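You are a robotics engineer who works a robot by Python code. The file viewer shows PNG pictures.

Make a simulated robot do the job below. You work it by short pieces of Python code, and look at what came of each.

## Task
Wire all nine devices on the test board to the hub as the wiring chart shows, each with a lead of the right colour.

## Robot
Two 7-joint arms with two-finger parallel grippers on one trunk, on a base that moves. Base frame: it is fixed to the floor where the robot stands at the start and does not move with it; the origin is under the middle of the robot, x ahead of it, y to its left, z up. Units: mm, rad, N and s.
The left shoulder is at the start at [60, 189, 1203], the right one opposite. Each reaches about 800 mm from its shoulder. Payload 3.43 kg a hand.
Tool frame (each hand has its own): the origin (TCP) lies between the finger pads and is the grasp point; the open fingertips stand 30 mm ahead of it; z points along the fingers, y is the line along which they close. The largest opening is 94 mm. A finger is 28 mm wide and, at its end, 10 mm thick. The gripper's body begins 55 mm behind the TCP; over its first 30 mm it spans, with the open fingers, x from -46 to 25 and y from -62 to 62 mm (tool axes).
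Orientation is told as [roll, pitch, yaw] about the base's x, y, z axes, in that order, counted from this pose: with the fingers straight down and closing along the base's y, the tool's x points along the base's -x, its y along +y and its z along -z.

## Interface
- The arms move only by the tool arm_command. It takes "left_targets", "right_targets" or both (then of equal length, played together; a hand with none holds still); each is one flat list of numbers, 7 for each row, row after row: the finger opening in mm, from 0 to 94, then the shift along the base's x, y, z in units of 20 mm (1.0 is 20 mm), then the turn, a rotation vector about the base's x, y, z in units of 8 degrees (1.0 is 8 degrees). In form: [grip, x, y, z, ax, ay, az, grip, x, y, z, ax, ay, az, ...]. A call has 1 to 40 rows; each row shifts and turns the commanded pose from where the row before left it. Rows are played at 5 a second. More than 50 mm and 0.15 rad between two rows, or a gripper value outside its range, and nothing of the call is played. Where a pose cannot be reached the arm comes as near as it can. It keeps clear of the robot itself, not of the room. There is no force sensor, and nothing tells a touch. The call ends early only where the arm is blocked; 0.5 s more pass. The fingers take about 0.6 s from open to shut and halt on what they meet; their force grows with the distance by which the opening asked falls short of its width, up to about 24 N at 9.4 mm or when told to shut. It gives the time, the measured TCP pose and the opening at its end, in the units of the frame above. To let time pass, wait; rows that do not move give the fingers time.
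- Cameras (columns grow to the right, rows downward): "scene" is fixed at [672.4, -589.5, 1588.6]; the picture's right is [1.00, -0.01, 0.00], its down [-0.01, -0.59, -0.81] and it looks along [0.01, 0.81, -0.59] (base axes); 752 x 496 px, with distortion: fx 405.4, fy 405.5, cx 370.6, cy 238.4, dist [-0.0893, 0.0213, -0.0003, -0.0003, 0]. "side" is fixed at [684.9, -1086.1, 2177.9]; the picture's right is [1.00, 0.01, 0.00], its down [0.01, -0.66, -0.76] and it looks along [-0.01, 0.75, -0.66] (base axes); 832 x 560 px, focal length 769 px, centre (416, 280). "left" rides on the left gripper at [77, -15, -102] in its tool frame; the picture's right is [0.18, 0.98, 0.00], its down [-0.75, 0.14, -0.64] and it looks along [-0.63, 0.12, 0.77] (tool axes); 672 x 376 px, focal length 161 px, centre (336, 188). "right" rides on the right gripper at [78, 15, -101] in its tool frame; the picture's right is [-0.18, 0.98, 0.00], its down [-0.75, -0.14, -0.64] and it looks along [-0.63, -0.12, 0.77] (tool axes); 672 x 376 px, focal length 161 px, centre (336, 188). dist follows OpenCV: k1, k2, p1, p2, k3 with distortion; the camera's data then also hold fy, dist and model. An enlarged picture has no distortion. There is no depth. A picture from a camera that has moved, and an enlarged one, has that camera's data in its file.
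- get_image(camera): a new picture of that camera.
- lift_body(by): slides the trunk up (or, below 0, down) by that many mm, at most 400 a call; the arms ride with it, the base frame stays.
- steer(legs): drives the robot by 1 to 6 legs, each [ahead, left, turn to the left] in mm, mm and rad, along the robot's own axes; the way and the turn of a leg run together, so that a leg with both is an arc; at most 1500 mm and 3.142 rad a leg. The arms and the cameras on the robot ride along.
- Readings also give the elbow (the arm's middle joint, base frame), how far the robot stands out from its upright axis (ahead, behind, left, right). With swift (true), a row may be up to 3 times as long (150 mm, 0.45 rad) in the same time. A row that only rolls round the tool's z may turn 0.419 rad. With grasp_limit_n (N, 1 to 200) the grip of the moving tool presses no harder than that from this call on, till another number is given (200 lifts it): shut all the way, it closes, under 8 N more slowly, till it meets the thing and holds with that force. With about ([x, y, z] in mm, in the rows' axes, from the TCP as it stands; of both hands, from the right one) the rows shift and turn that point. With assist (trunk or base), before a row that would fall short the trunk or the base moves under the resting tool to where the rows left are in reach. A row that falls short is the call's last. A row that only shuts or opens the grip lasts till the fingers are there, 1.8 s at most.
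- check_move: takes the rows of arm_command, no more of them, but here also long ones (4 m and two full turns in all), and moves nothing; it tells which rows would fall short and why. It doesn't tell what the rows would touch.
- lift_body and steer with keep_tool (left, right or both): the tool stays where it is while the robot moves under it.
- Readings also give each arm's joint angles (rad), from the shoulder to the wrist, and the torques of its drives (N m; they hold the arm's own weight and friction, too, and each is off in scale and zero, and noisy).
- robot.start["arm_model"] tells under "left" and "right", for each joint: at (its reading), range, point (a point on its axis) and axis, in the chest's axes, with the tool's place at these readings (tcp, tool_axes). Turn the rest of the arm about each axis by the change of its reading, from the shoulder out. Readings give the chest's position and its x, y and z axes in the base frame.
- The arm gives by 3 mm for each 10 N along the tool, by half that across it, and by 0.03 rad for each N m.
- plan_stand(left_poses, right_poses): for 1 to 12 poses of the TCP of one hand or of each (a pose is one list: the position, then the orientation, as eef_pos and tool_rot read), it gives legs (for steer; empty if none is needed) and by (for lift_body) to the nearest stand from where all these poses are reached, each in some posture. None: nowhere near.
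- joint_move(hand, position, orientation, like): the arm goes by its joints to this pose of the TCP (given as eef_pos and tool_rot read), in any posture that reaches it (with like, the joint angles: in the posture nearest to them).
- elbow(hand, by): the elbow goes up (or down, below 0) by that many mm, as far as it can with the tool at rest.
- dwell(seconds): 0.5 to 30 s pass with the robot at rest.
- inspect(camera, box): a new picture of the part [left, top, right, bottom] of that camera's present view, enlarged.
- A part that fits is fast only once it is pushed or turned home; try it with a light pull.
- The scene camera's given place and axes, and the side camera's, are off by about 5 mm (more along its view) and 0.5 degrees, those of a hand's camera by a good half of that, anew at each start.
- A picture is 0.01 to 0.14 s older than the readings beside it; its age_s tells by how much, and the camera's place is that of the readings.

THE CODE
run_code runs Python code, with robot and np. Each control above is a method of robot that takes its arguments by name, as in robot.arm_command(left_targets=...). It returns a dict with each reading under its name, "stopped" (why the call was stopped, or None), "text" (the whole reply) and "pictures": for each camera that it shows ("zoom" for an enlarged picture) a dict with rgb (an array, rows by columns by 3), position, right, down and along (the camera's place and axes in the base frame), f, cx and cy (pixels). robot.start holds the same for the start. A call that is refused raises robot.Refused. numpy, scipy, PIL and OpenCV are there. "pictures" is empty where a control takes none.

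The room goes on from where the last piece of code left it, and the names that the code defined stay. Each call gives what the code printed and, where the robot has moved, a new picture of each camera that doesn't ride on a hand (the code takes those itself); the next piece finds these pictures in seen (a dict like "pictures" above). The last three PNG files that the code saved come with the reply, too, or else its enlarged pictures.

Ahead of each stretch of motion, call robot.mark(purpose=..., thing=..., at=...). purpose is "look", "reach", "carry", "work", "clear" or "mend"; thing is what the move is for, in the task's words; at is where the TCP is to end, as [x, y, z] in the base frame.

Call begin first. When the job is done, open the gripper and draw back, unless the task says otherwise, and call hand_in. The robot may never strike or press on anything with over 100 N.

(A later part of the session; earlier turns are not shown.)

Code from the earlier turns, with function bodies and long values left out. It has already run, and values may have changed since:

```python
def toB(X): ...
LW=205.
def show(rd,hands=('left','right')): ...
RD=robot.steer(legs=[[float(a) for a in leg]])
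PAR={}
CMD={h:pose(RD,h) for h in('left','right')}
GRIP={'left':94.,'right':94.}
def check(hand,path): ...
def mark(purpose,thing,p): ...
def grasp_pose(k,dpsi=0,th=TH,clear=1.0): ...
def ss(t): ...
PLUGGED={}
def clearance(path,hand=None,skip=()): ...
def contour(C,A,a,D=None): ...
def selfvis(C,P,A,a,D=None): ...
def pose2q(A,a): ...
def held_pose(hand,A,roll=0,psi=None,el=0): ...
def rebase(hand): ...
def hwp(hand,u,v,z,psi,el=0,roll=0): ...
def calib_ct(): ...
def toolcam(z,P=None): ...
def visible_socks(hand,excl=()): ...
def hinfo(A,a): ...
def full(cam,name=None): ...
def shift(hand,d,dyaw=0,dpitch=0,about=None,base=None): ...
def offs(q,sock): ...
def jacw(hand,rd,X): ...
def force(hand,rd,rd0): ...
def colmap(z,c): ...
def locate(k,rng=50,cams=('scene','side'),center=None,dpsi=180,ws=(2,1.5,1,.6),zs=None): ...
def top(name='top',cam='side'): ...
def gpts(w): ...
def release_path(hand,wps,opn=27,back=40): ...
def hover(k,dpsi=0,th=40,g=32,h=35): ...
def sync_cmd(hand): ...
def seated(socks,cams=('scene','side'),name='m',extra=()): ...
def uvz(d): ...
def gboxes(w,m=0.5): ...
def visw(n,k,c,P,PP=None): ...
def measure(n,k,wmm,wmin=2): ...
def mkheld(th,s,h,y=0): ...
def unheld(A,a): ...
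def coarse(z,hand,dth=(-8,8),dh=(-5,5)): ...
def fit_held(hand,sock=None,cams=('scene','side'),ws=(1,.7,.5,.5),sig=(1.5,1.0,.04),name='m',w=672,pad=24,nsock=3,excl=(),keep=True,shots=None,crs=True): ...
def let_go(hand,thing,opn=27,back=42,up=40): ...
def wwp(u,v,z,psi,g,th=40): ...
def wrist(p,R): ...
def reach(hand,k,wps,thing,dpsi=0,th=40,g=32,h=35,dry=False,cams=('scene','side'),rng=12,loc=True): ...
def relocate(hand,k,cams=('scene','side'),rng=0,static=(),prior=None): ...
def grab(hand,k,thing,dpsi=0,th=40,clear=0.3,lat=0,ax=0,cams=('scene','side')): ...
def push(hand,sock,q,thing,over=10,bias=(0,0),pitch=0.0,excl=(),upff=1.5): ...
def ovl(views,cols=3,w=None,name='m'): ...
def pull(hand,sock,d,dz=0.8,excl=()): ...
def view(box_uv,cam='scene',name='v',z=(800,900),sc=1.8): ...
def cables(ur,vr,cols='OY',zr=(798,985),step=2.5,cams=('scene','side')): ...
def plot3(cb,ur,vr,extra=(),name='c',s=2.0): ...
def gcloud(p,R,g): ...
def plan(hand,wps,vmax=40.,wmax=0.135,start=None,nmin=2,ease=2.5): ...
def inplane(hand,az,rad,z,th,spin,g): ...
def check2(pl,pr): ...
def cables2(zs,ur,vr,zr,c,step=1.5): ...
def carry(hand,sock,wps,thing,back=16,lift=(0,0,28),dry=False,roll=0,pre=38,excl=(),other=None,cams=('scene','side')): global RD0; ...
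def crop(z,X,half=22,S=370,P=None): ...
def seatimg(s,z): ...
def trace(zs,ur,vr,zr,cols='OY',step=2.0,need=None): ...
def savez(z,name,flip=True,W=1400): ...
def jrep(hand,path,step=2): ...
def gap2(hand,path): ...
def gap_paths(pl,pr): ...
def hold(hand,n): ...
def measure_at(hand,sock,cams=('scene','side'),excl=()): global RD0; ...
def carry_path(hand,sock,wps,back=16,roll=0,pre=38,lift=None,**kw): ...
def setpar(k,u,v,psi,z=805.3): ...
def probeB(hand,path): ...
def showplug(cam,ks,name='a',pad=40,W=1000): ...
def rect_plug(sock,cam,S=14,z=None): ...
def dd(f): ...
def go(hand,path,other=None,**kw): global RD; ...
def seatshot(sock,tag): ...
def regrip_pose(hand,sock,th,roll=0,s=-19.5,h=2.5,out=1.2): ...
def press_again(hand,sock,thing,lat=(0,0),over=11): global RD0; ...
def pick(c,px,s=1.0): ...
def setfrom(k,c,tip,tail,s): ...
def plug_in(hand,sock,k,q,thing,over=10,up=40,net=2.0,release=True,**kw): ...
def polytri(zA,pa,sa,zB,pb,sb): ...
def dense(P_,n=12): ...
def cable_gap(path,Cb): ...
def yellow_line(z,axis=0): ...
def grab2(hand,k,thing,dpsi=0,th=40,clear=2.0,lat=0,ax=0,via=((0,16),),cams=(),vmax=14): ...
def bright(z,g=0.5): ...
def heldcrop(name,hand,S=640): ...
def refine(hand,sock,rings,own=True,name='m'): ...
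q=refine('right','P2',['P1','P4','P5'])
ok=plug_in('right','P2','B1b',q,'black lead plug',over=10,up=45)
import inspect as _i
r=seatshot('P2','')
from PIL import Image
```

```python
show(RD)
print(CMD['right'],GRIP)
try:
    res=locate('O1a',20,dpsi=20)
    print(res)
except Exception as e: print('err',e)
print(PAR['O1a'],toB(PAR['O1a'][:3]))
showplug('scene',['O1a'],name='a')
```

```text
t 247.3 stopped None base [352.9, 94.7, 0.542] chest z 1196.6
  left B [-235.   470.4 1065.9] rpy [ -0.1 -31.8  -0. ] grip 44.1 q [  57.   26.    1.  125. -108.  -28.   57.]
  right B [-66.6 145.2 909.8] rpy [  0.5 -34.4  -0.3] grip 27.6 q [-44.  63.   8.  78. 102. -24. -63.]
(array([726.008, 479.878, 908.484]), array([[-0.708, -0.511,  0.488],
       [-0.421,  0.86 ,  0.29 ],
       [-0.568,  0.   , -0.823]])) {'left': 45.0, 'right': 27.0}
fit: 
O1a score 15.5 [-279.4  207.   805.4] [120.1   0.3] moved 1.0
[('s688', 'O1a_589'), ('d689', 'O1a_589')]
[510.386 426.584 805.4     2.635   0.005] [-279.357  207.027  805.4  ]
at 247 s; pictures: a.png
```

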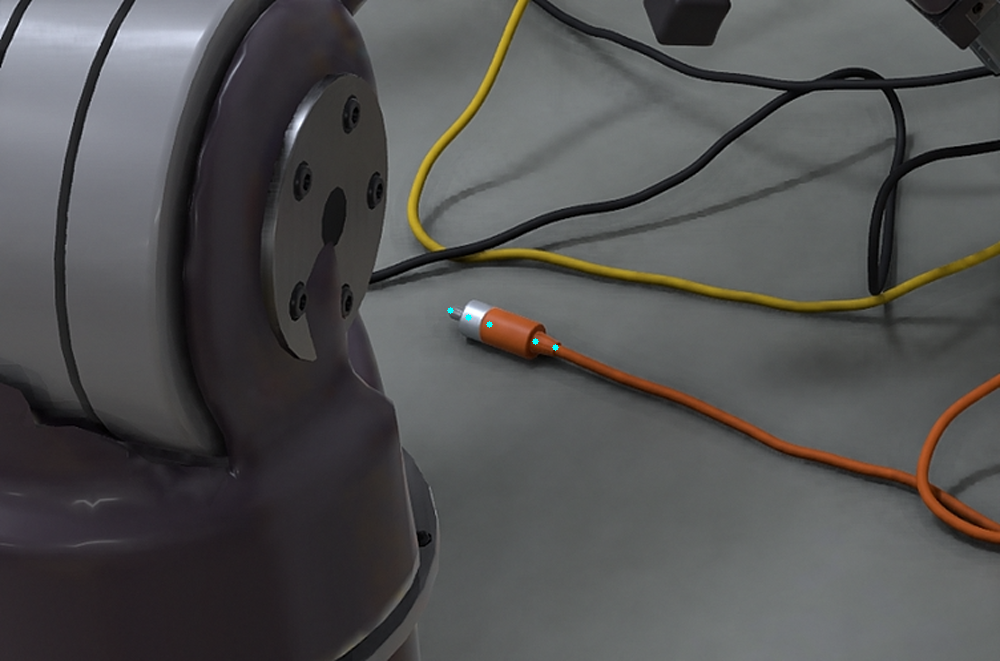

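```python
print(LW, wrist(*CMD['right']))
hv=hover('O1a',0,38,32,35); print(toB(hv[0]),wrist(*hv[:2]))
wps=[wwp(-222,128,1140,18,30,36),wwp(-225,85,1150,65,32,38),wwp(-205,62,1120,108,32,38),hv]
path=plan('right',wps)
print(len(path)); print(check('right',path)); print(clearance(path,'right')); print(gap2('right',path)); jrep('right',path,2)
zA=view(((-330,10),(-80,330)),'scene','v',z=(800,880),sc=1.8)
zB=view(((-330,10),(-80,330)),'side','w',z=(800,880),sc=1.8)
print(type(zA))
```

```text
205.0 [-183.  142. 1077.]
[-262.319  177.639  866.092] [-199.   68. 1028.]
19
every row is in reach
finger-plugP2 30@0; finger-plugP3 34@0; finger-plugP1 34@0; finger-table 36@18; finger-hub 41@0; of 19
(213, 9)
0 tcp [-71. 144. 915.] wr [-187.  142. 1084.] cam [-192.  156.  955.] [-44.  47.  41.  54. 114. -25. -79.]
2 tcp [-98. 160. 966.] wr [-214.  133. 1132.] cam [-220.  147. 1004.] [-46.  37.  39.  69. 104. -19. -77.]
4 tcp [-124.  176.  980.] wr [-231.  117. 1145.] cam [-239.  130. 1016.] [-46.  34.  34.  80.  72. -11. -57.]
6 tcp [-144.  190.  986.] wr [-234.  103. 1148.] cam [-243.  115. 1020.] [-45.  33.  32.  85.   5.  -8.  -4.]
8 tcp [-163.  199.  988.] wr [-228.   90. 1150.] cam [-239.  100. 1021.] [-43.  30.  35.  84. -55. -12.  42.]
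10 tcp [-187.  198.  987.] wr [-220.   76. 1148.] cam [-234.   83. 1020.] [-41.  28.  39.  83. -81. -20.  53.]
12 tcp [-214.  191.  979.] wr [-213.   65. 1141.] cam [-228.   68. 1012.] [-39.  31.  36.  85. -93. -29.  49.]
14 tcp [-240.  183.  963.] wr [-206.   61. 1124.] cam [-221.   60.  996.] [ -38.   32.   41.   79. -106.  -36.   47.]
16 tcp [-258.  179.  898.] wr [-200.   67. 1059.] cam [-215.   62.  931.] [ -38.   43.   43.   71. -109.  -40.   38.]
18 tcp [-262.  178.  866.] wr [-199.   68. 1028.] cam [-213.   63.  899.] [ -38.   49.   41.   68. -109.  -40.   35.]
18 tcp [-262.  178.  866.] wr [-199.   68. 1028.] cam [-213.   63.  899.] [ -38.   49.   41.   68. -109.  -40.   35.]
<class 'dict'>
at 247 s; pictures: scene, side, v.png, w.png
```

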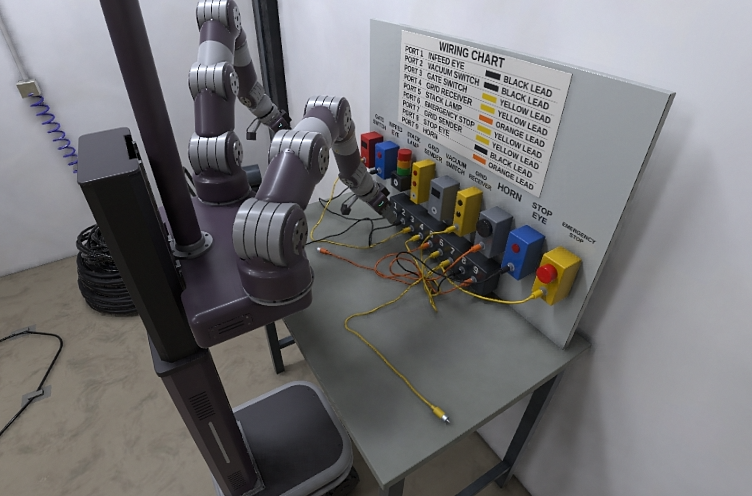

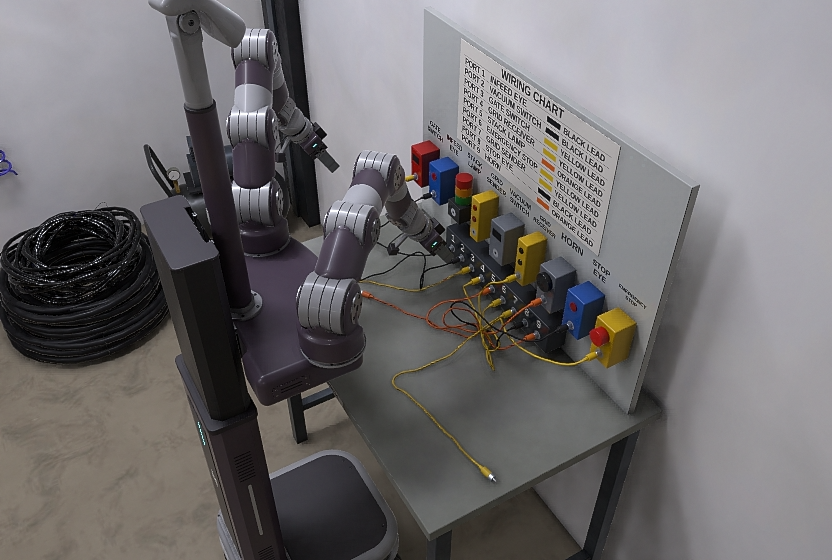

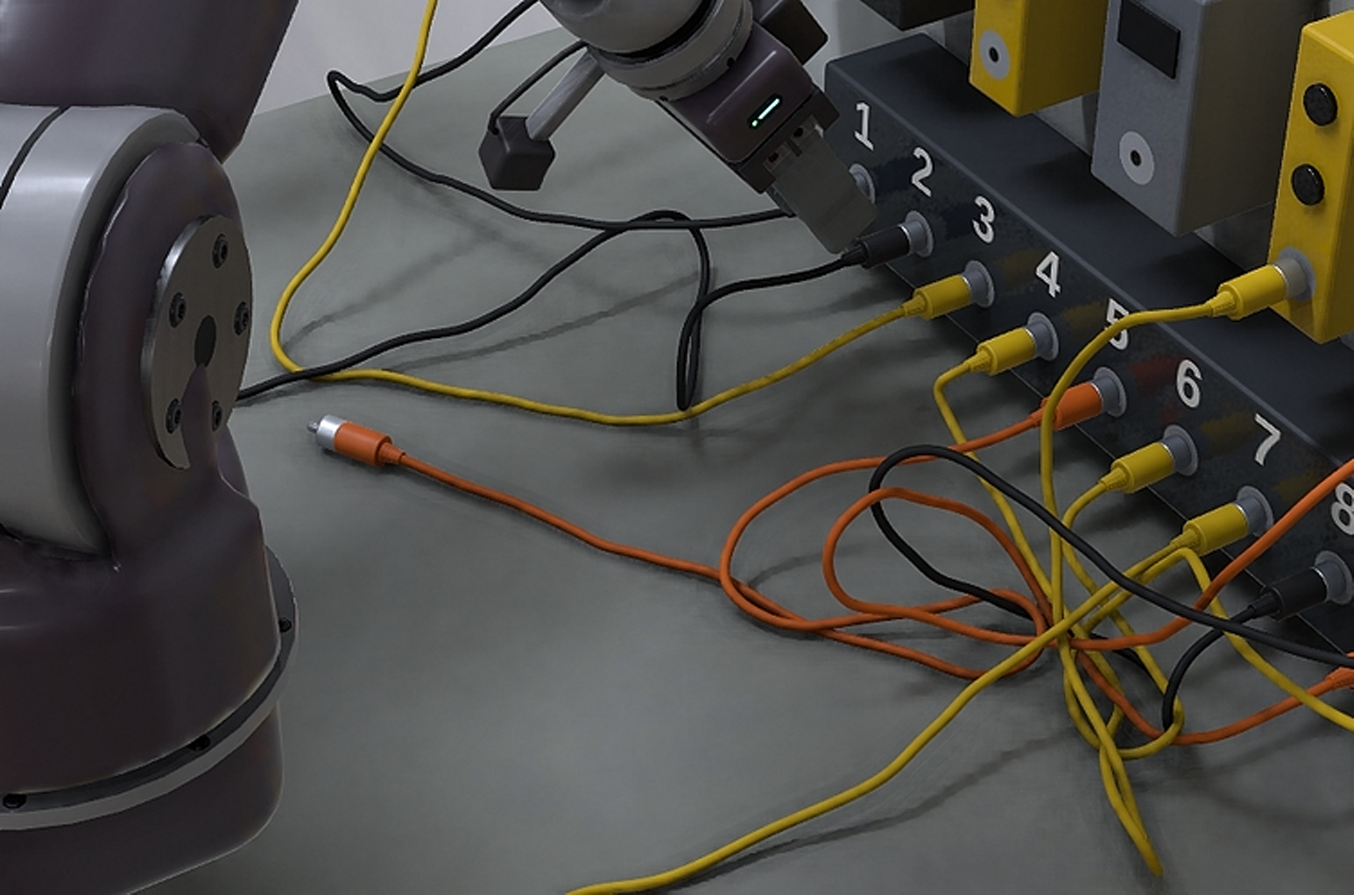

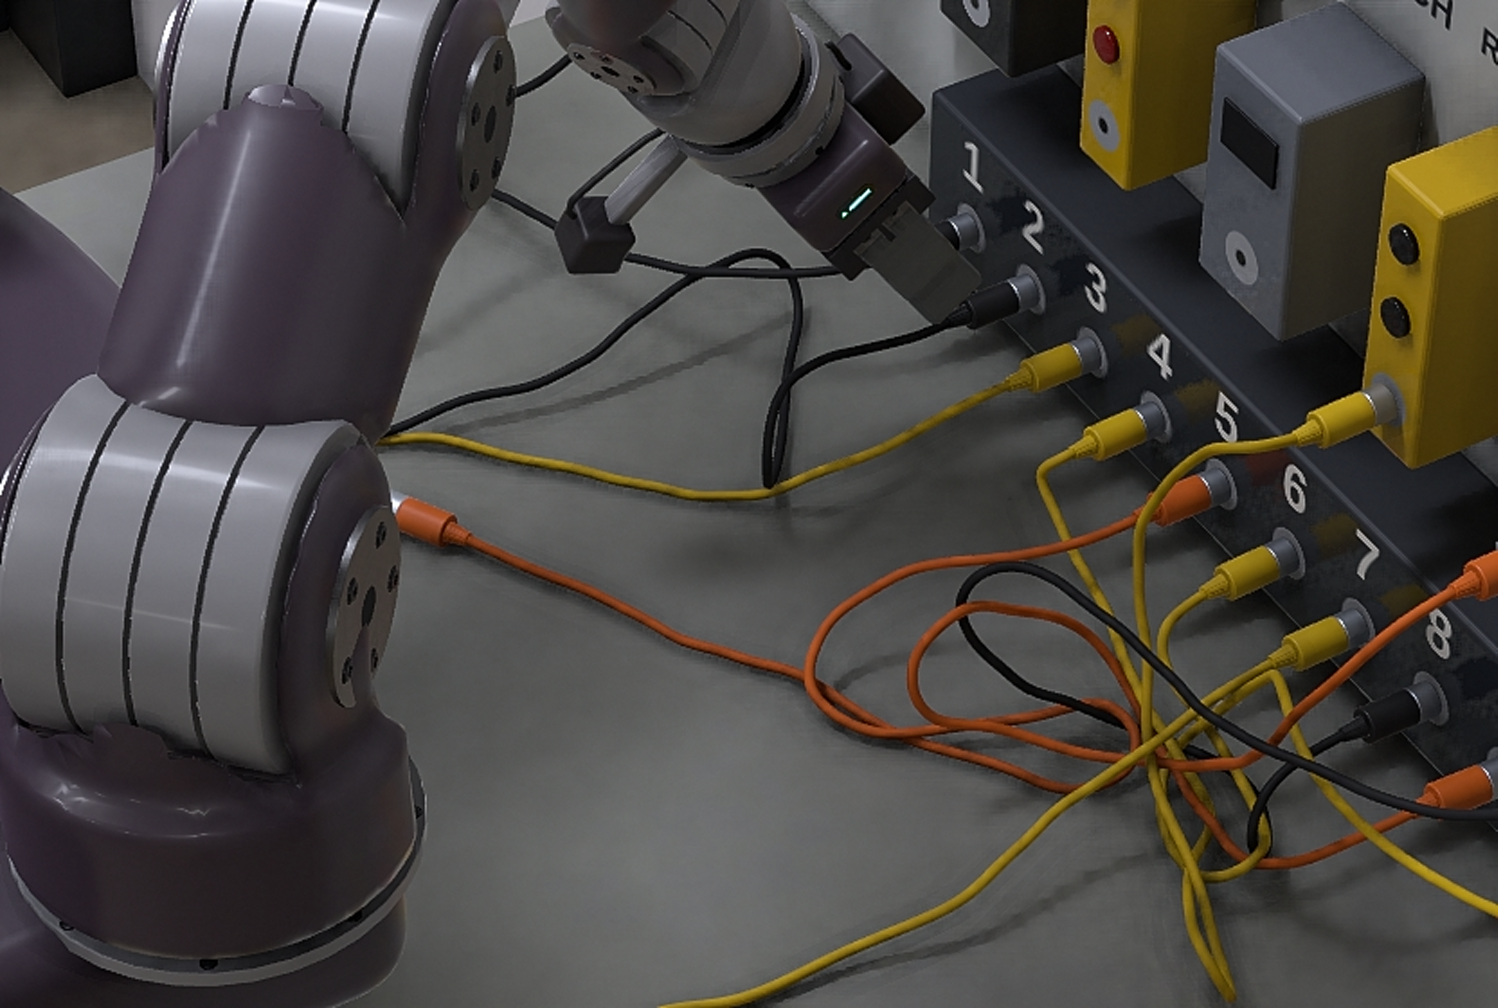

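```python
np.set_printoptions(suppress=True,precision=1,linewidth=160)
B1A=[(835,265),(780,280),(715,295),(688,340),(684,405),(698,340),(704,260),(670,213),(610,235),(520,300),(420,336),(300,380),(240,397)]
B1B=[(945,322),(880,345),(810,366),(772,420),(768,485),(790,380),(797,300),(755,253),(690,280),(590,358),(480,395),(385,440)]
cB1=polytri(zA,B1A,1.8,zB,B1B,1.8); print(cB1)
O1A=[(1025,425),(900,460),(820,472),(750,520),(725,575),(760,615),(830,625),(920,612),(1000,593),(1040,630),(975,675),(860,640),(715,572),(600,540),(410,462)]
O1B=[(1135,520),(1020,553),(920,568),(840,612),(810,680),(840,718),(900,735),(1000,722),(1090,703),(1135,740),(1070,790),(940,748),(800,675),(680,638),(475,542)]
cO1=polytri(zA,O1A,1.8,zB,O1B,1.8); print(cO1)
print(polytri(zA,[(885,470),(930,452),(1000,485),(1110,570)],1.8,zB,[(965,625),(970,590),(1010,567),(1080,592),(1200,705),(1300,765)],1.8))
print(polytri(zA,[(828,560),(850,510),(895,492),(970,512)],1.8,zB,[(950,725),(912,680),(930,632),(980,607),(1060,618),(1120,680)],1.8))
for th1,th2,z1 in ((44,46,1115),(46,50,1105)):
    wps=[wwp(-222,128,z1-3,18,30,th1-3),wwp(-228,90,z1,62,32,th2),wwp(-208,62,z1-12,106,32,41),hv]
    path=plan('right',wps)
    print(len(path)); print(check('right',path)); print(clearance(path,'right')); jrep('right',path,2)
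```

```text
[[ -43.5  140.4  856.     0.1]
 [ -77.9  134.   863.6    0.2]
 [-116.9  126.8  873.5    0.3]
 [-157.1   83.5  890.4    0. ]
 [  37.   407.5  571.7    0.1]
 [ -74.8  209.7  782.4    0.2]
 [-210.8  -15.9 1007.4    0.1]
 [ -98.   197.3  870.9    0.2]
 [-108.3  236.   840.2    0.2]
 [-160.   231.6  823.5    0.4]
 [-210.4  236.8  818.     0.3]
 [-282.4  210.3  836.5    9. ]
 [-342.9  123.9  905.9   33.9]]
[[ -378.4  -407.3  1253.8     0. ]
 [ -389.1  -381.9  1232.5     0.3]
 [ -366.2  -320.3  1178.2     0.1]
 [ -313.6  -209.5  1063.9     0. ]
 [ -138.4    81.2   754.      0. ]
 [ -185.4   -20.2   827.3     0.1]
 [ 1187.9  1883.8 -1240.9     0.1]
 [ -127.1   -50.1   825.1     0.1]
 [ -286.3  -292.7  1085.3     0.2]
 [  -97.1   -90.5   832.4     0.9]
 [  131.8   230.2   449.4     0.2]
 [  -83.7    50.2   713.3     0. ]
 [ -197.7    -5.    844.4     0.2]
 [ -227.5    36.5   844.4     0.8]
 [ -269.8   125.7   842.      0.9]]
[[-183.6  -97.5  953.8    0. ]
 [-138.5  -64.5  922.     0.2]
 [-115.8  -80.4  907.5    0.5]
 [-113.9 -145.7  911.3    0.4]]
[[ -48.7  128.8  689.6    0. ]
 [-171.1  -59.5  903.6    0.1]
 [-148.8  -57.6  901.9    0.1]
 [-112.1  -58.6  877.3    0.5]]
19
every row is in reach
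finger-plugP2 28@0; finger-plugP1 32@0; finger-plugP3 32@0; finger-table 36@18; finger-hub 40@0; of 19
0 tcp [-69. 144. 914.] wr [-187.  142. 1081.] cam [-191.  157.  952.] [-44.  47.  42.  53. 113. -25. -78.]
2 tcp [-86. 162. 949.] wr [-214.  134. 1107.] cam [-211.  150.  979.] [-46.  40.  39.  66.  88. -21. -61.]
4 tcp [-108.  183.  963.] wr [-231.  119. 1114.] cam [-226.  139.  986.] [-46.  37.  38.  75.  49. -17. -34.]
6 tcp [-129.  206.  970.] wr [-235.  108. 1115.] cam [-232.  131.  988.] [-46.  36.  38.  78.   8. -17.  -5.]
8 tcp [-152.  219.  972.] wr [-230.   95. 1115.] cam [-232.  120.  988.] [-44.  33.  42.  77. -30. -20.  19.]
10 tcp [-179.  217.  971.] wr [-222.   78. 1115.] cam [-231.  101.  988.] [-41.  34.  39.  81. -57. -26.  31.]
12 tcp [-211.  207.  965.] wr [-216.   65. 1113.] cam [-231.   82.  985.] [-39.  32.  42.  80. -79. -32.  38.]
14 tcp [-240.  194.  952.] wr [-210.   62. 1106.] cam [-227.   68.  977.] [-38.  33.  43.  78. -97. -37.  41.]
16 tcp [-258.  182.  897.] wr [-201.   66. 1056.] cam [-217.   64.  928.] [ -38.   46.   36.   76. -105.  -40.   35.]
18 tcp [-262.  178.  866.] wr [-199.   68. 1028.] cam [-213.   63.  899.] [ -38.   49.   41.   68. -109.  -40.   35.]
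18 tcp [-262.  178.  866.] wr [-199.   68. 1028.] cam [-213.   63.  899.] [ -38.   49.   41.   68. -109.  -40.   35.]
19
every row is in reach
finger-plugP2 27@0; finger-plugP1 31@0; finger-plugP3 31@0; finger-table 36@18; finger-hub 39@0; of 19
0 tcp [-68. 144. 913.] wr [-187.  142. 1080.] cam [-191.  157.  951.] [-44.  48.  42.  53. 113. -25. -78.]
2 tcp [-81. 162. 943.] wr [-213.  134. 1098.] cam [-207.  151.  969.] [-46.  41.  41.  64.  85. -22. -58.]
4 tcp [-100.  185.  959.] wr [-230.  120. 1104.] cam [-220.  142.  977.] [-46.  37.  41.  72.  47. -19. -31.]
6 tcp [-122.  210.  968.] wr [-236.  109. 1105.] cam [-227.  137.  979.] [-46.  36.  41.  75.  10. -20.  -6.]
8 tcp [-145.  227.  973.] wr [-231.   96. 1105.] cam [-228.  129.  980.] [-44.  37.  38.  79. -23. -25.  13.]
10 tcp [-173.  226.  971.] wr [-222.   78. 1105.] cam [-227.  109.  980.] [-41.  34.  42.  78. -52. -29.  27.]
12 tcp [-206.  213.  962.] wr [-215.   65. 1105.] cam [-229.   87.  978.] [-39.  36.  37.  83. -72. -34.  32.]
14 tcp [-237.  196.  946.] wr [-211.   61. 1098.] cam [-228.   70.  970.] [-38.  37.  39.  81. -92. -37.  37.]
16 tcp [-258.  182.  897.] wr [-202.   66. 1056.] cam [-218.   64.  928.] [ -38.   46.   37.   75. -105.  -39.   35.]
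18 tcp [-262.  178.  866.] wr [-199.   68. 1028.] cam [-213.   63.  899.] [ -38.   49.   41.   68. -109.  -40.   35.]
18 tcp [-262.  178.  866.] wr [-199.   68. 1028.] cam [-213.   63.  899.] [ -38.   49.   41.   68. -109.  -40.   35.]
at 247 s; pictures: scene, side
```

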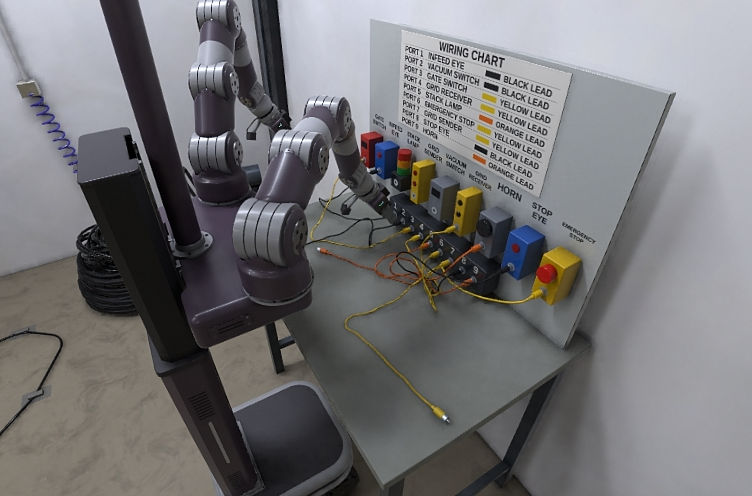

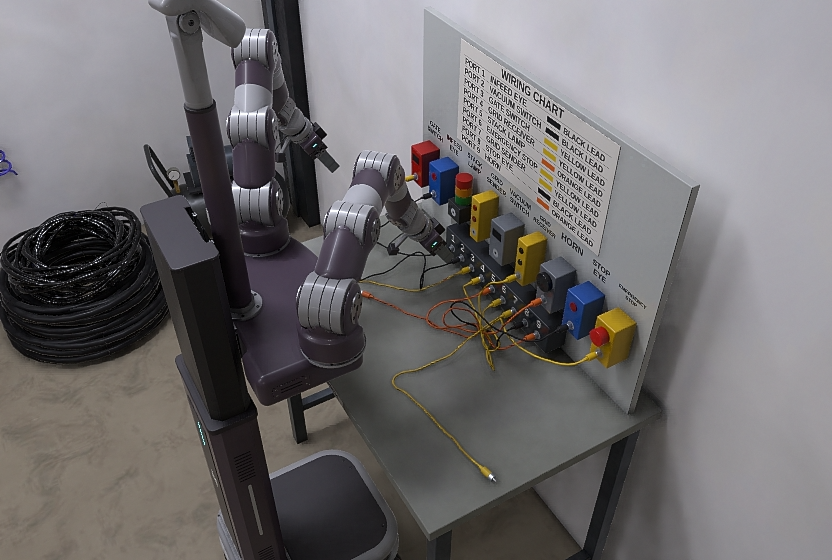

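```python
wps=[wwp(-222,128,1112,18,30,41),wwp(-228,90,1115,62,32,47),wwp(-208,62,1103,106,32,41),hv]
path=plan('right',wps)
mark('reach','orange lead plug',grasp_pose('O1a',0,np.radians(38))[0])
ok=go('right',path)
if ok:
    relocate('right','O1a',cams=())
    full('right','f')
```

```text
right 19 rows t=251.6 at [-261.2  175.3  866.4] err [ 1.1 -2.3  0.3] rot [-0.   0.2  0.2] grip 31.6 q [ -38.   54.   30.   77. -106.  -39.   30.] chest 1198
fit: r693/O1a_593:62,0.5
 -> O1a [-278.6  205.5  805.2] [119.9   0.1] vs before [ 0.8 -1.5 -0.2] cam [-0.7 -0.1 -0.9] track [ 0.  -1.7  0.7]
at 252 s; pictures: scene, side, m.png, f.png
```

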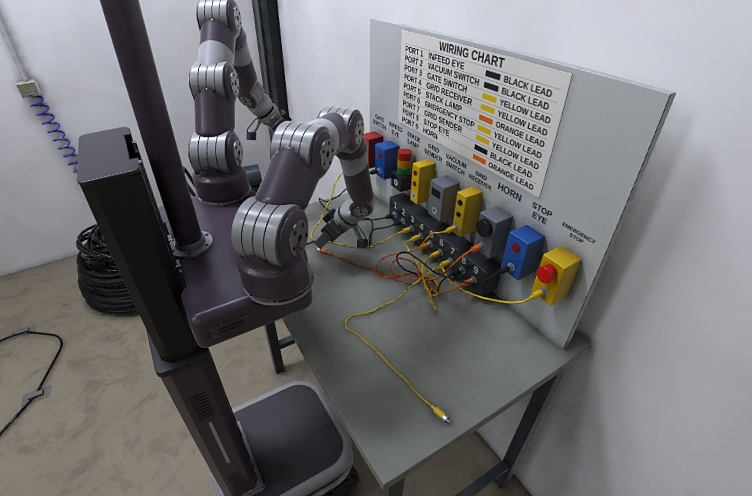

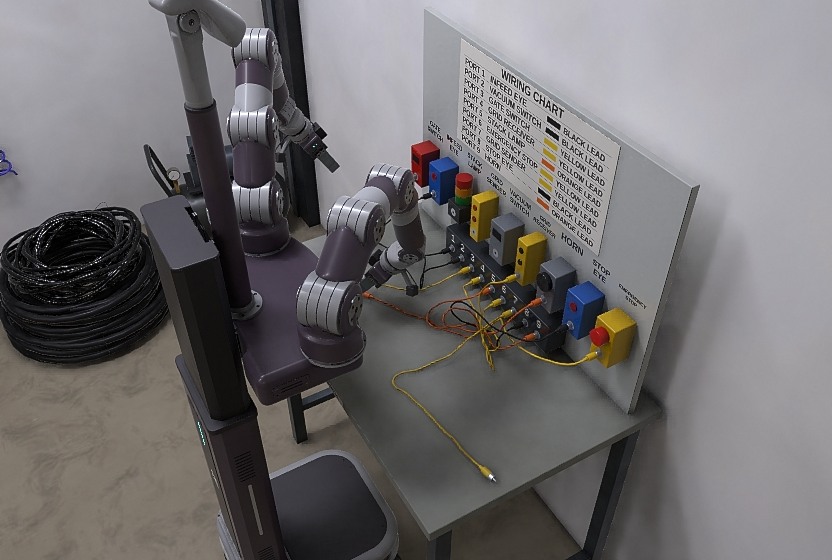

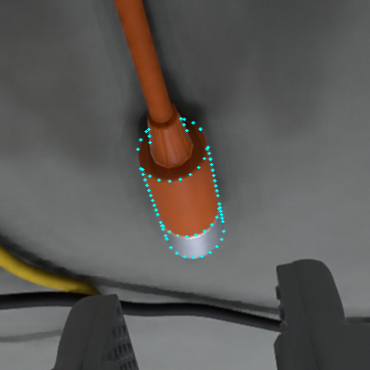

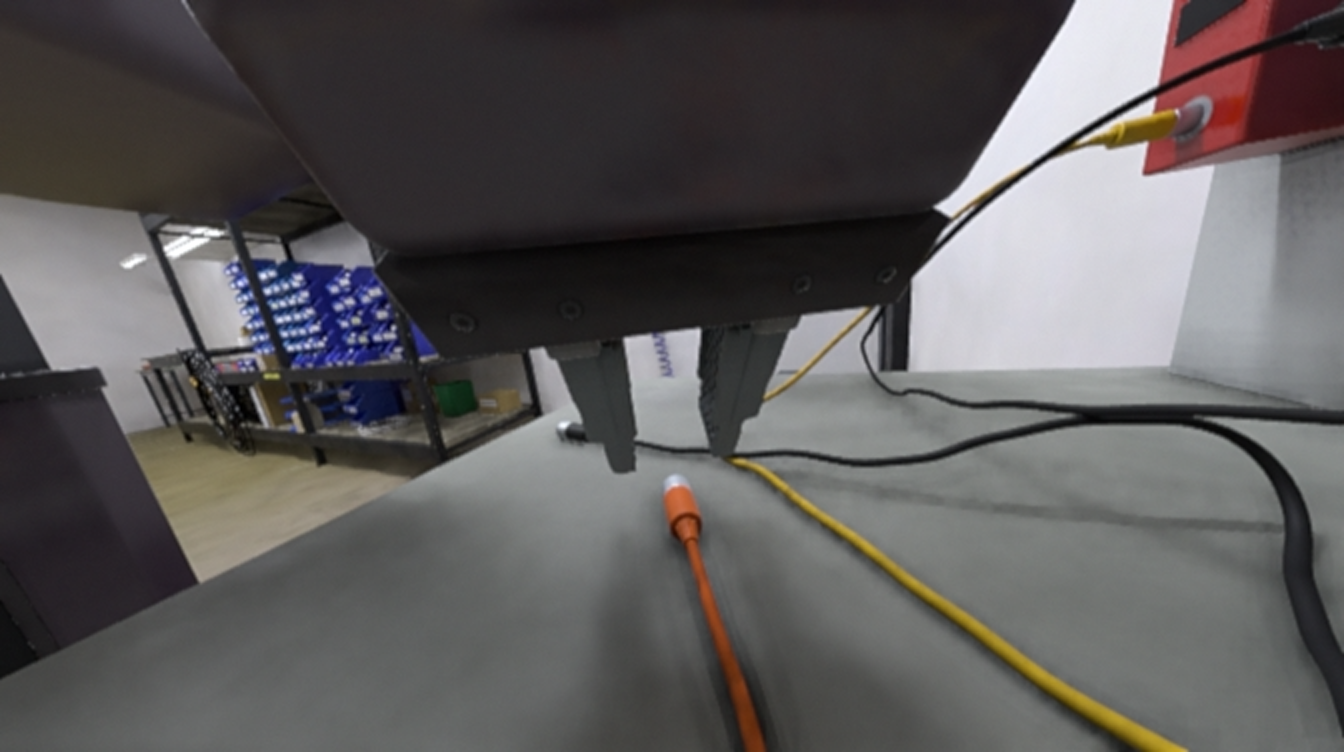

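```python
ok=grab('right','O1a','orange lead plug',0,38,2.0,cams=())
print(ok)
full('right','f')
z,c=showplug('right',['B1a'],name='a',pad=30)
```

```text
right 5 rows t=253.2 at [-261.5  177.7  832.6] err [ 0.2 -0.1  1.2] rot [-0.2  0.1 -0.2] grip 13.3 q [ -38.   60.   30.   72. -104.  -39.   28.] chest 1198
coarse 4.87 theta 38.1 h 3.88
fit: r695/H77:45,0.7
held: theta 37.9 s_tip -14.2 h_tip 3.7 y 0.4 yaw 0.0 | was theta 38.1 s_tip -14.1 h_tip 3.9 y 0.0 yaw 0.0 | sd [0.8 0.8 0.8] [0.4 0.5] cam [-0.3 -0.5 -0.6] [ 0.3 -0.2 -0. ] tool-read [-0.5  0.6  0.4]
True
at 253 s; pictures: scene, side, g.png, f.png, a.png
```

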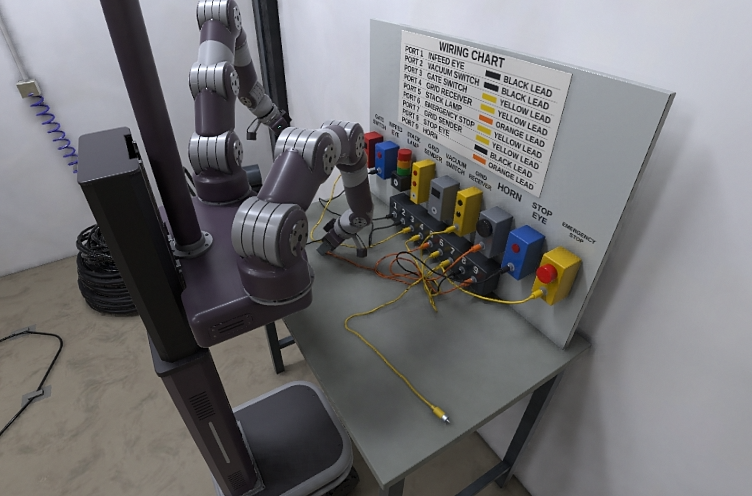

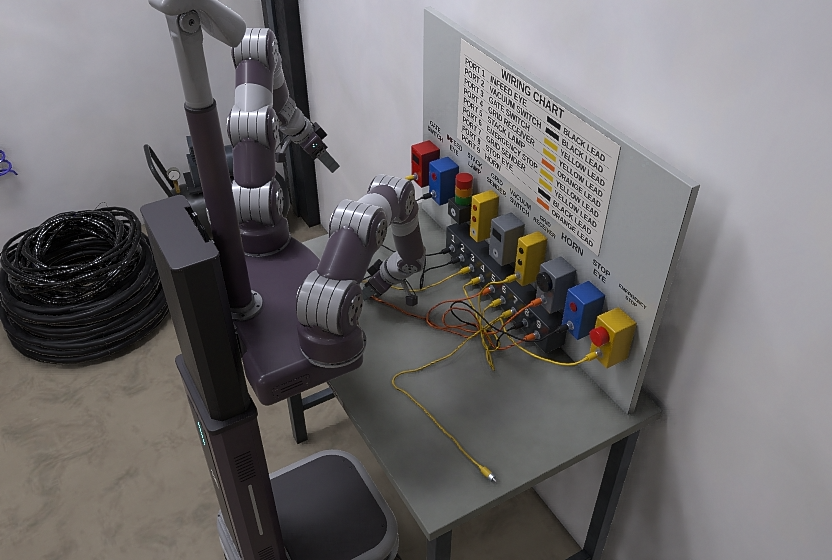

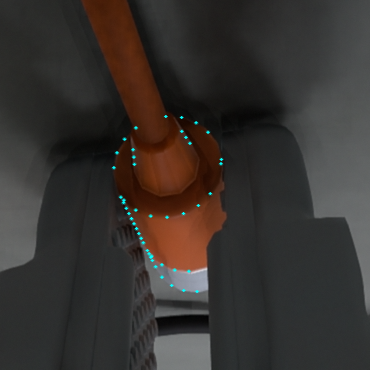

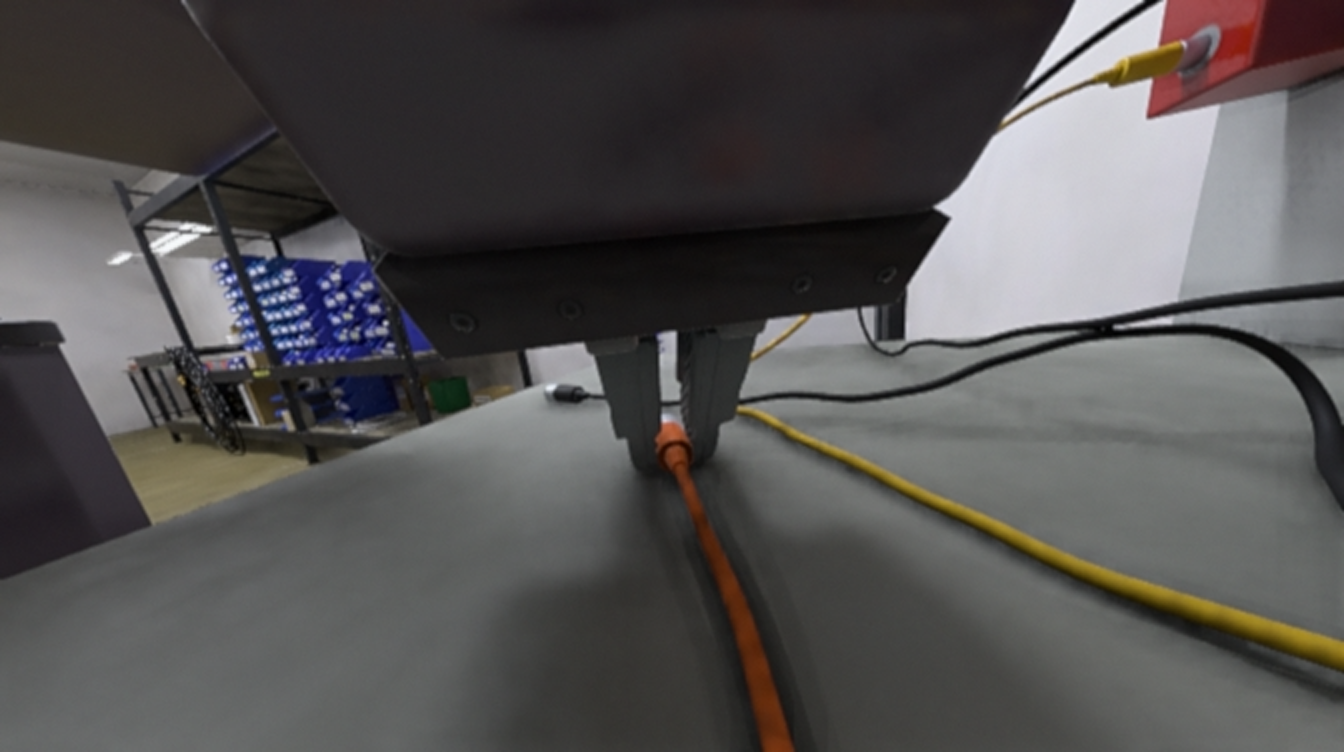

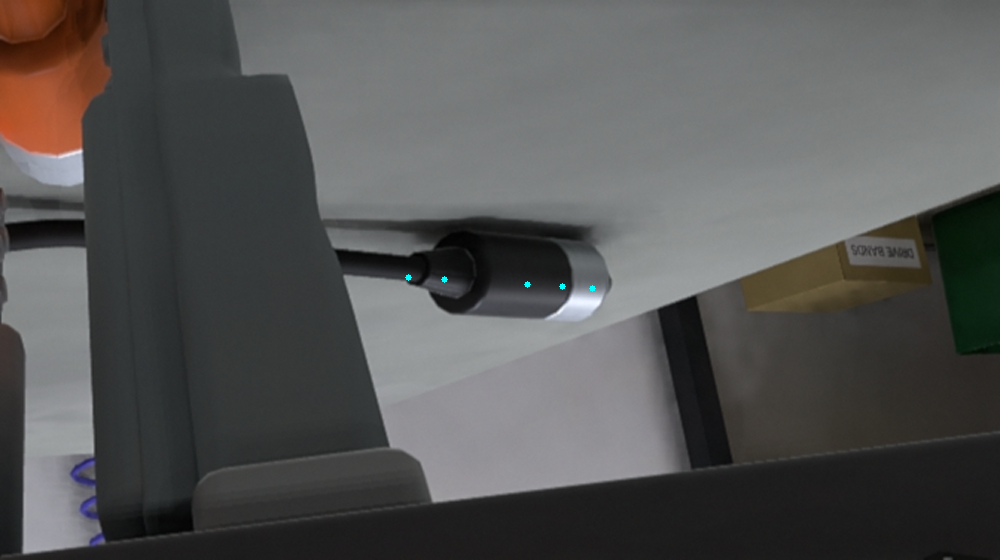

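```python
wps=[wwp(-210,76,1072,108,0,41),wwp(-232,105,1106,62,0,48),wwp(-232,160,1136,18,0,44)]
path=carry_path('right','D3',wps,roll=0,pre=38,lift=(0,0,28),vmax=36)
print(len(path)); print(check('right',path)); print(probeB('right',path)); print(clearance(path,'right')); print(gap2('right',path)); jrep('right',path,2)
```

```text
21
every row is in reach
['ok', 'ok']
finger-table 8@0; finger-dev3 16@20; body-dev3 49@20; body-table 50@0; finger-dev4 51@20; of 21
(186, 18)
0 tcp [-262.  178.  838.] wr [-199.   68. 1000.] cam [-213.   63.  871.] [ -38.   56.   38.   66. -106.  -39.   32.]
2 tcp [-259.  188.  891.] wr [-202.   72. 1050.] cam [-218.   70.  921.] [ -39.   47.   37.   74. -104.  -39.   35.]
4 tcp [-242.  212.  930.] wr [-215.   77. 1081.] cam [-232.   86.  953.] [-41.  40.  40.  76. -90. -36.  37.]
6 tcp [-213.  227.  949.] wr [-220.   82. 1093.] cam [-234.  101.  966.] [-42.  39.  37.  80. -71. -32.  33.]
8 tcp [-181.  237.  962.] wr [-226.   93. 1100.] cam [-233.  120.  974.] [-43.  37.  40.  78. -52. -27.  28.]
10 tcp [-154.  239.  971.] wr [-235.  110. 1109.] cam [-234.  139.  982.] [-46.  36.  40.  76. -25. -21.  15.]
12 tcp [-132.  229.  978.] wr [-241.  125. 1117.] cam [-235.  152.  991.] [-48.  36.  39.  75.  12. -18.  -8.]
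14 tcp [-111.  213.  984.] wr [-240.  143. 1127.] cam [-230.  165. 1000.] [-50.  35.  41.  70.  57. -18. -41.]
16 tcp [-92. 202. 991.] wr [-228.  168. 1140.] cam [-218.  186. 1012.] [-50.  38.  39.  63.  96. -24. -69.]
18 tcp [-76. 196. 999.] wr [-202.  195. 1161.] cam [-199.  210. 1032.] [-50.  45.  31.  56. 124. -35. -86.]
20 tcp [-48. 196. 999.] wr [-174.  196. 1161.] cam [-172.  211. 1032.] [-48.  52.  20.  57. 127. -35. -91.]
20 tcp [-48. 196. 999.] wr [-174.  196. 1161.] cam [-172.  211. 1032.] [-48.  52.  20.  57. 127. -35. -91.]
at 253 s; pictures: scene, side
```

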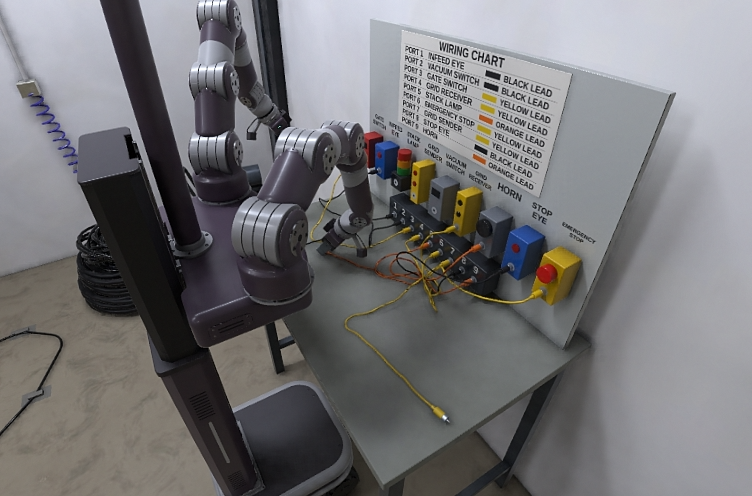

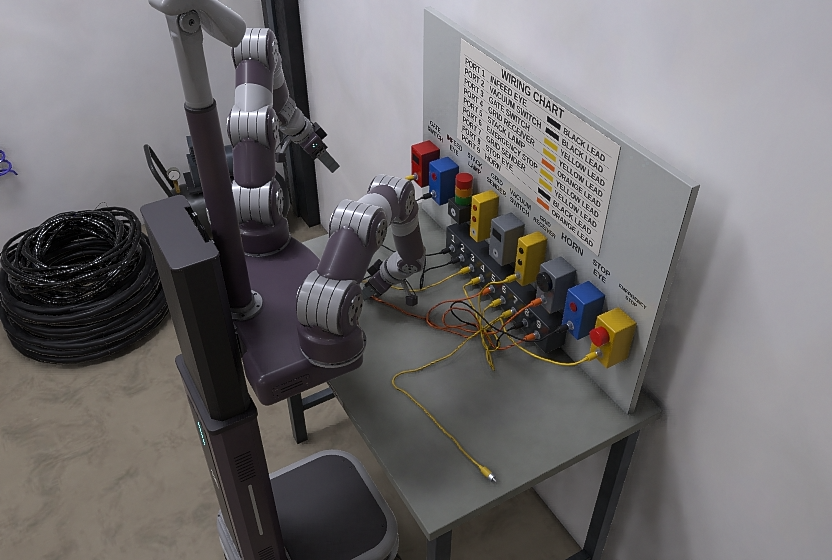

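```python
wps=[wwp(-210,70,1072,108,0,41),wwp(-232,92,1106,62,0,48),wwp(-232,152,1136,18,0,44)]
path=carry_path('right','D3',wps,roll=0,pre=38,lift=(0,0,28),vmax=36)
t=check('right',path); print(t)
if 'every row' in t:
    mark('carry','orange lead plug to the stack lamp',path[-1][0])
    ok=go('right',path)
    if ok:
        q=measure_at('right','D3')
        full('right','f')
```

```text
every row is in reach
right 21 rows t=257.9 at [-48.2 194.2 998. ] err [ 0.3 -1.3 -1.3] rot [-0.1 -0.  -0. ] grip 13.4 q [-48.  61.   1.  72. 123. -33. -86.] chest 1198
coarse 5.46 theta 38.9 h 3.73
fit: r697/H78:44,0.4 s698/H78:14,0.7 d699/H78:13,0.5 r700/D4:60,0.3 r701/D5:60,0.4 r697/D3:9,0.7
held: theta 38.4 s_tip -14.2 h_tip 3.6 y 0.2 yaw -0.4 | was theta 37.9 s_tip -14.2 h_tip 3.7 y 0.4 yaw 0.0 | sd [0.3 0.2 0.3] [0.4 0.6] cam [-0.8 -0.1  0.5] [ 0.1 -0.  -1.2] tool-read [0.1 0.7 0.5]
collar from D3: u -15.6 v -0.83 z -0.72; yaw -0.5 pitch -0.4
track [ 0.4 -0.6 -0.8]
at 258 s; pictures: scene, side, m.png, f.png
```

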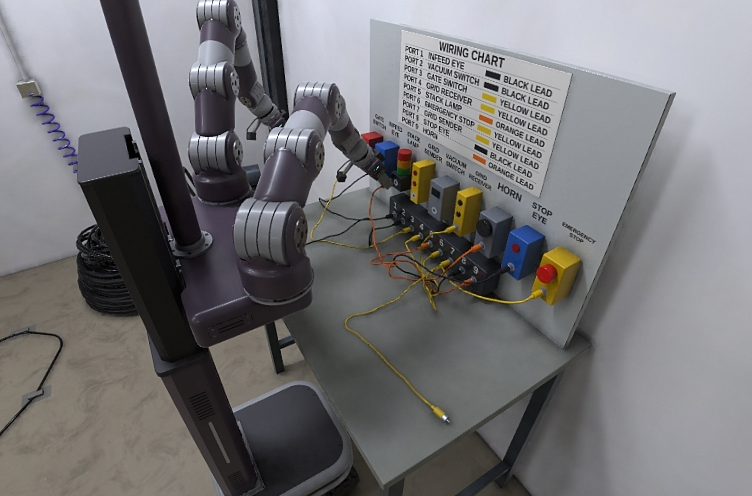

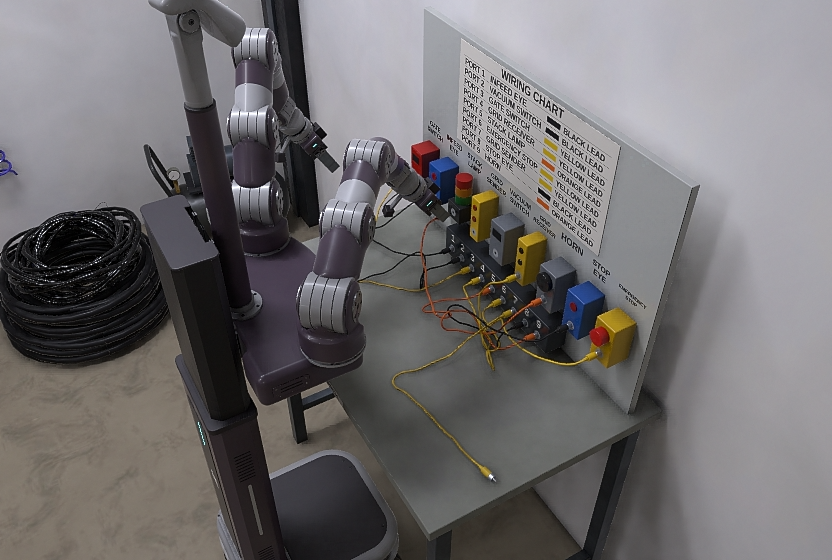

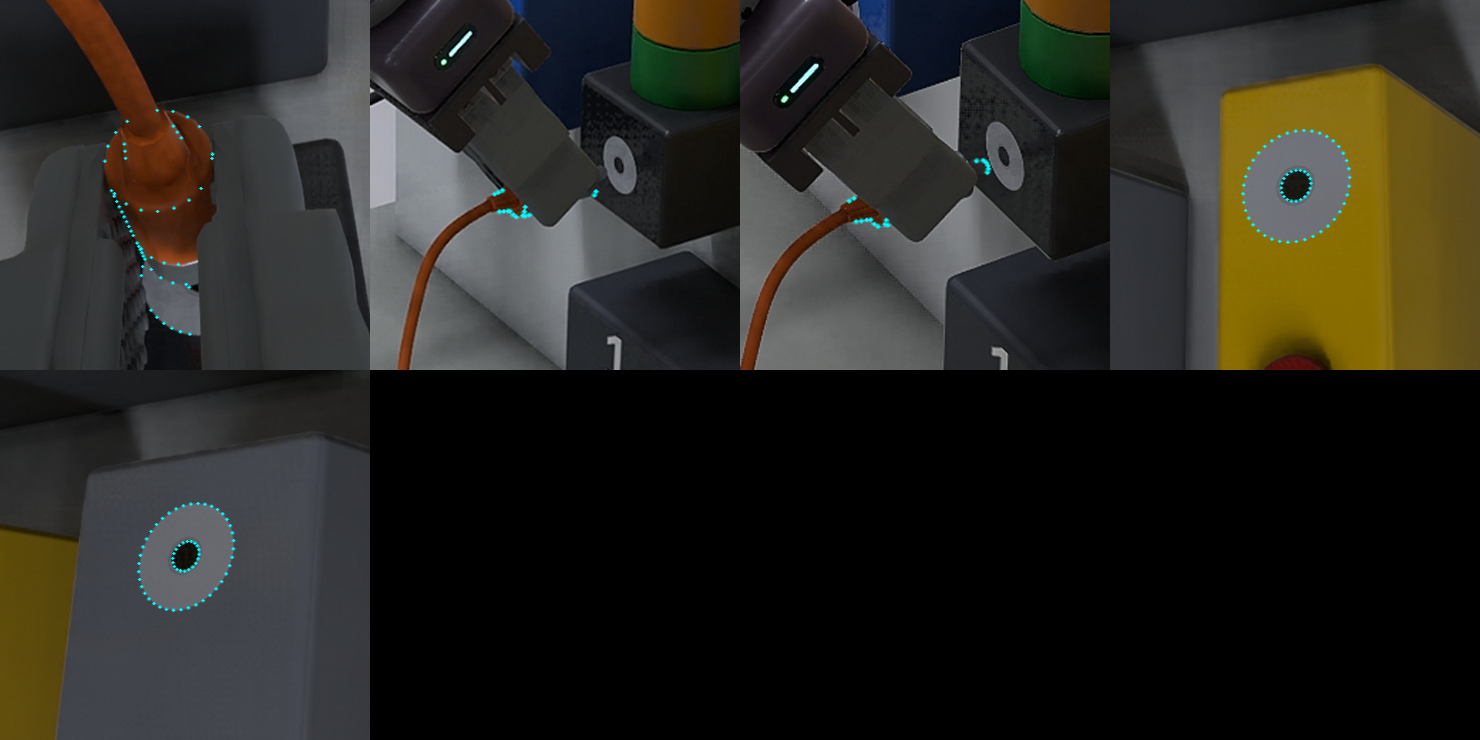

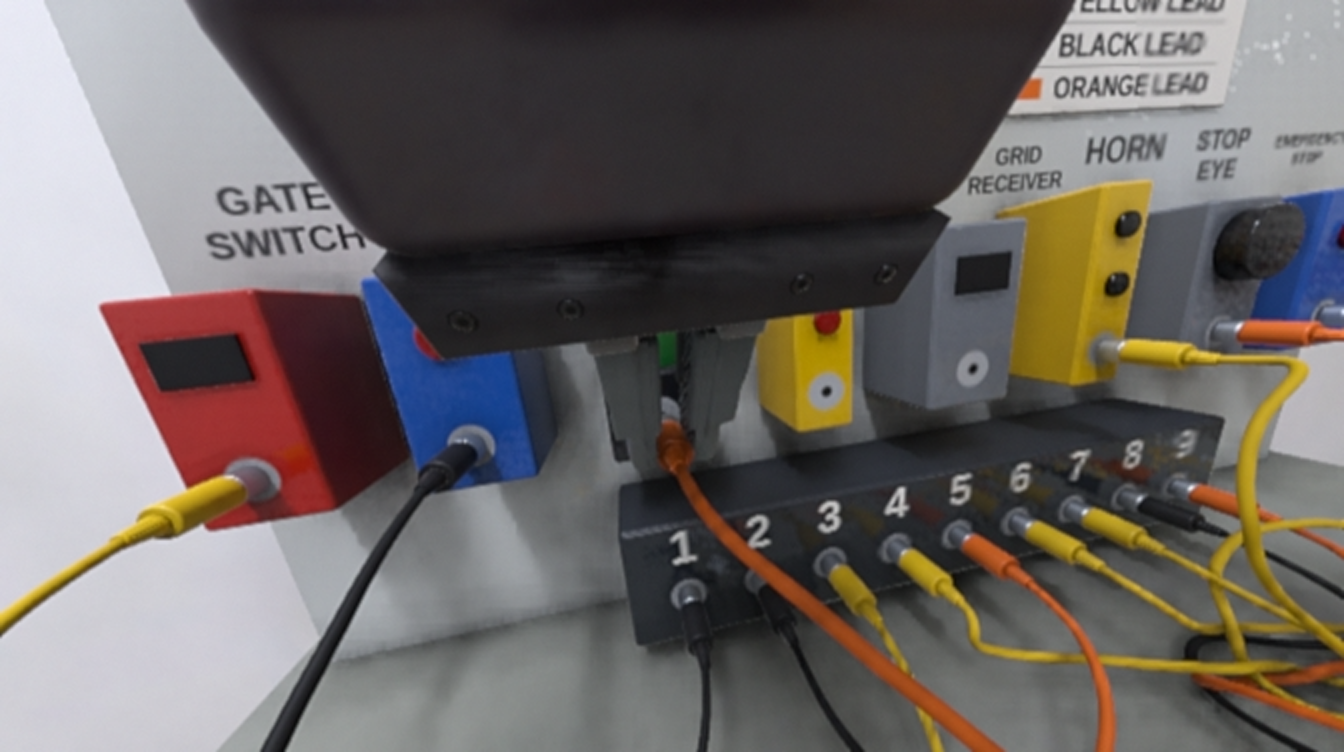

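```python
ok=plug_in('right','D3','O1a',q,'orange lead plug',over=10,up=35)
print(ok)
Image.fromarray(seatshot('D3','')).save('s.png')
```

```text
right 8 rows t=259.8 at [ -32.3  196.4 1000.5] err [-9.3  0.3 -0.1] rot [-0.6  1.  -0. ] grip 13.3 q [-46.  64.  -2.  67. 129. -33. -94.] chest 1199
force [15.2  1.5  3.6]
coarse 5.03 theta 40.4 h 3.58
fit: r702/H79:45,0.7 s703/H79:20,0.4 d704/H79:13,0.5 r705/D4:60,0.4 r706/D5:60,0.5 r702/D3:5,0.8
held: theta 40.0 s_tip -14.1 h_tip 3.5 y 0.2 yaw -0.3 | was theta 38.4 s_tip -14.2 h_tip 3.6 y 0.2 yaw -0.4 | sd [0.3 0.3 0.3] [0.4 0.5] cam [-0.7 -0.1 -0.7] [ 0.3  0.2 -0.9] tool-read [ 0.5 -0.6 -0.2]
collar from D3: u 0.1 v 0.39 z 0.31; yaw 0.1 pitch -2.8
right 3 rows t=260.6 at [-32.3 195.3 999.1] err [ 2.8 -0.8 -0.7] rot [ 0.1  0.2 -0.1] grip 13.3 q [-47.  63.  -1.  69. 125. -33. -90.] chest 1199
pull force [-6.2  0.9  2.6] hand moved [ 0.1 -1.1 -1.4]
coarse 5.01 theta 40.0 h 3.50
fit: r707/H80:45,0.7 r708/D4:60,0.3 r709/D5:60,0.6 r707/D3:4,0.4
held: theta 39.7 s_tip -14.1 h_tip 3.5 y 0.2 yaw -0.2 | was theta 40.0 s_tip -14.1 h_tip 3.5 y 0.2 yaw -0.3 | sd [0.8 0.3 0.4] [0.4 0.5] cam [-0.9 -0.2 -0.9] [ 0.3 -0.7  0.6] tool-read [0.4 0.2 0.2]
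collar from D3: u 0.6 v 0.07 z 0.00; yaw -0.1 pitch -1.4
right 4 rows t=262.1 at [ -70.6  196.8 1023.1] err [-1.1  0.7 -0.8] rot [ 0.   0.2 -0.2] grip 27.6 q [-50.  55.   2.  77. 121. -33. -83.] chest 1199
True
at 262 s; pictures: scene, side, p.png, s.png
```

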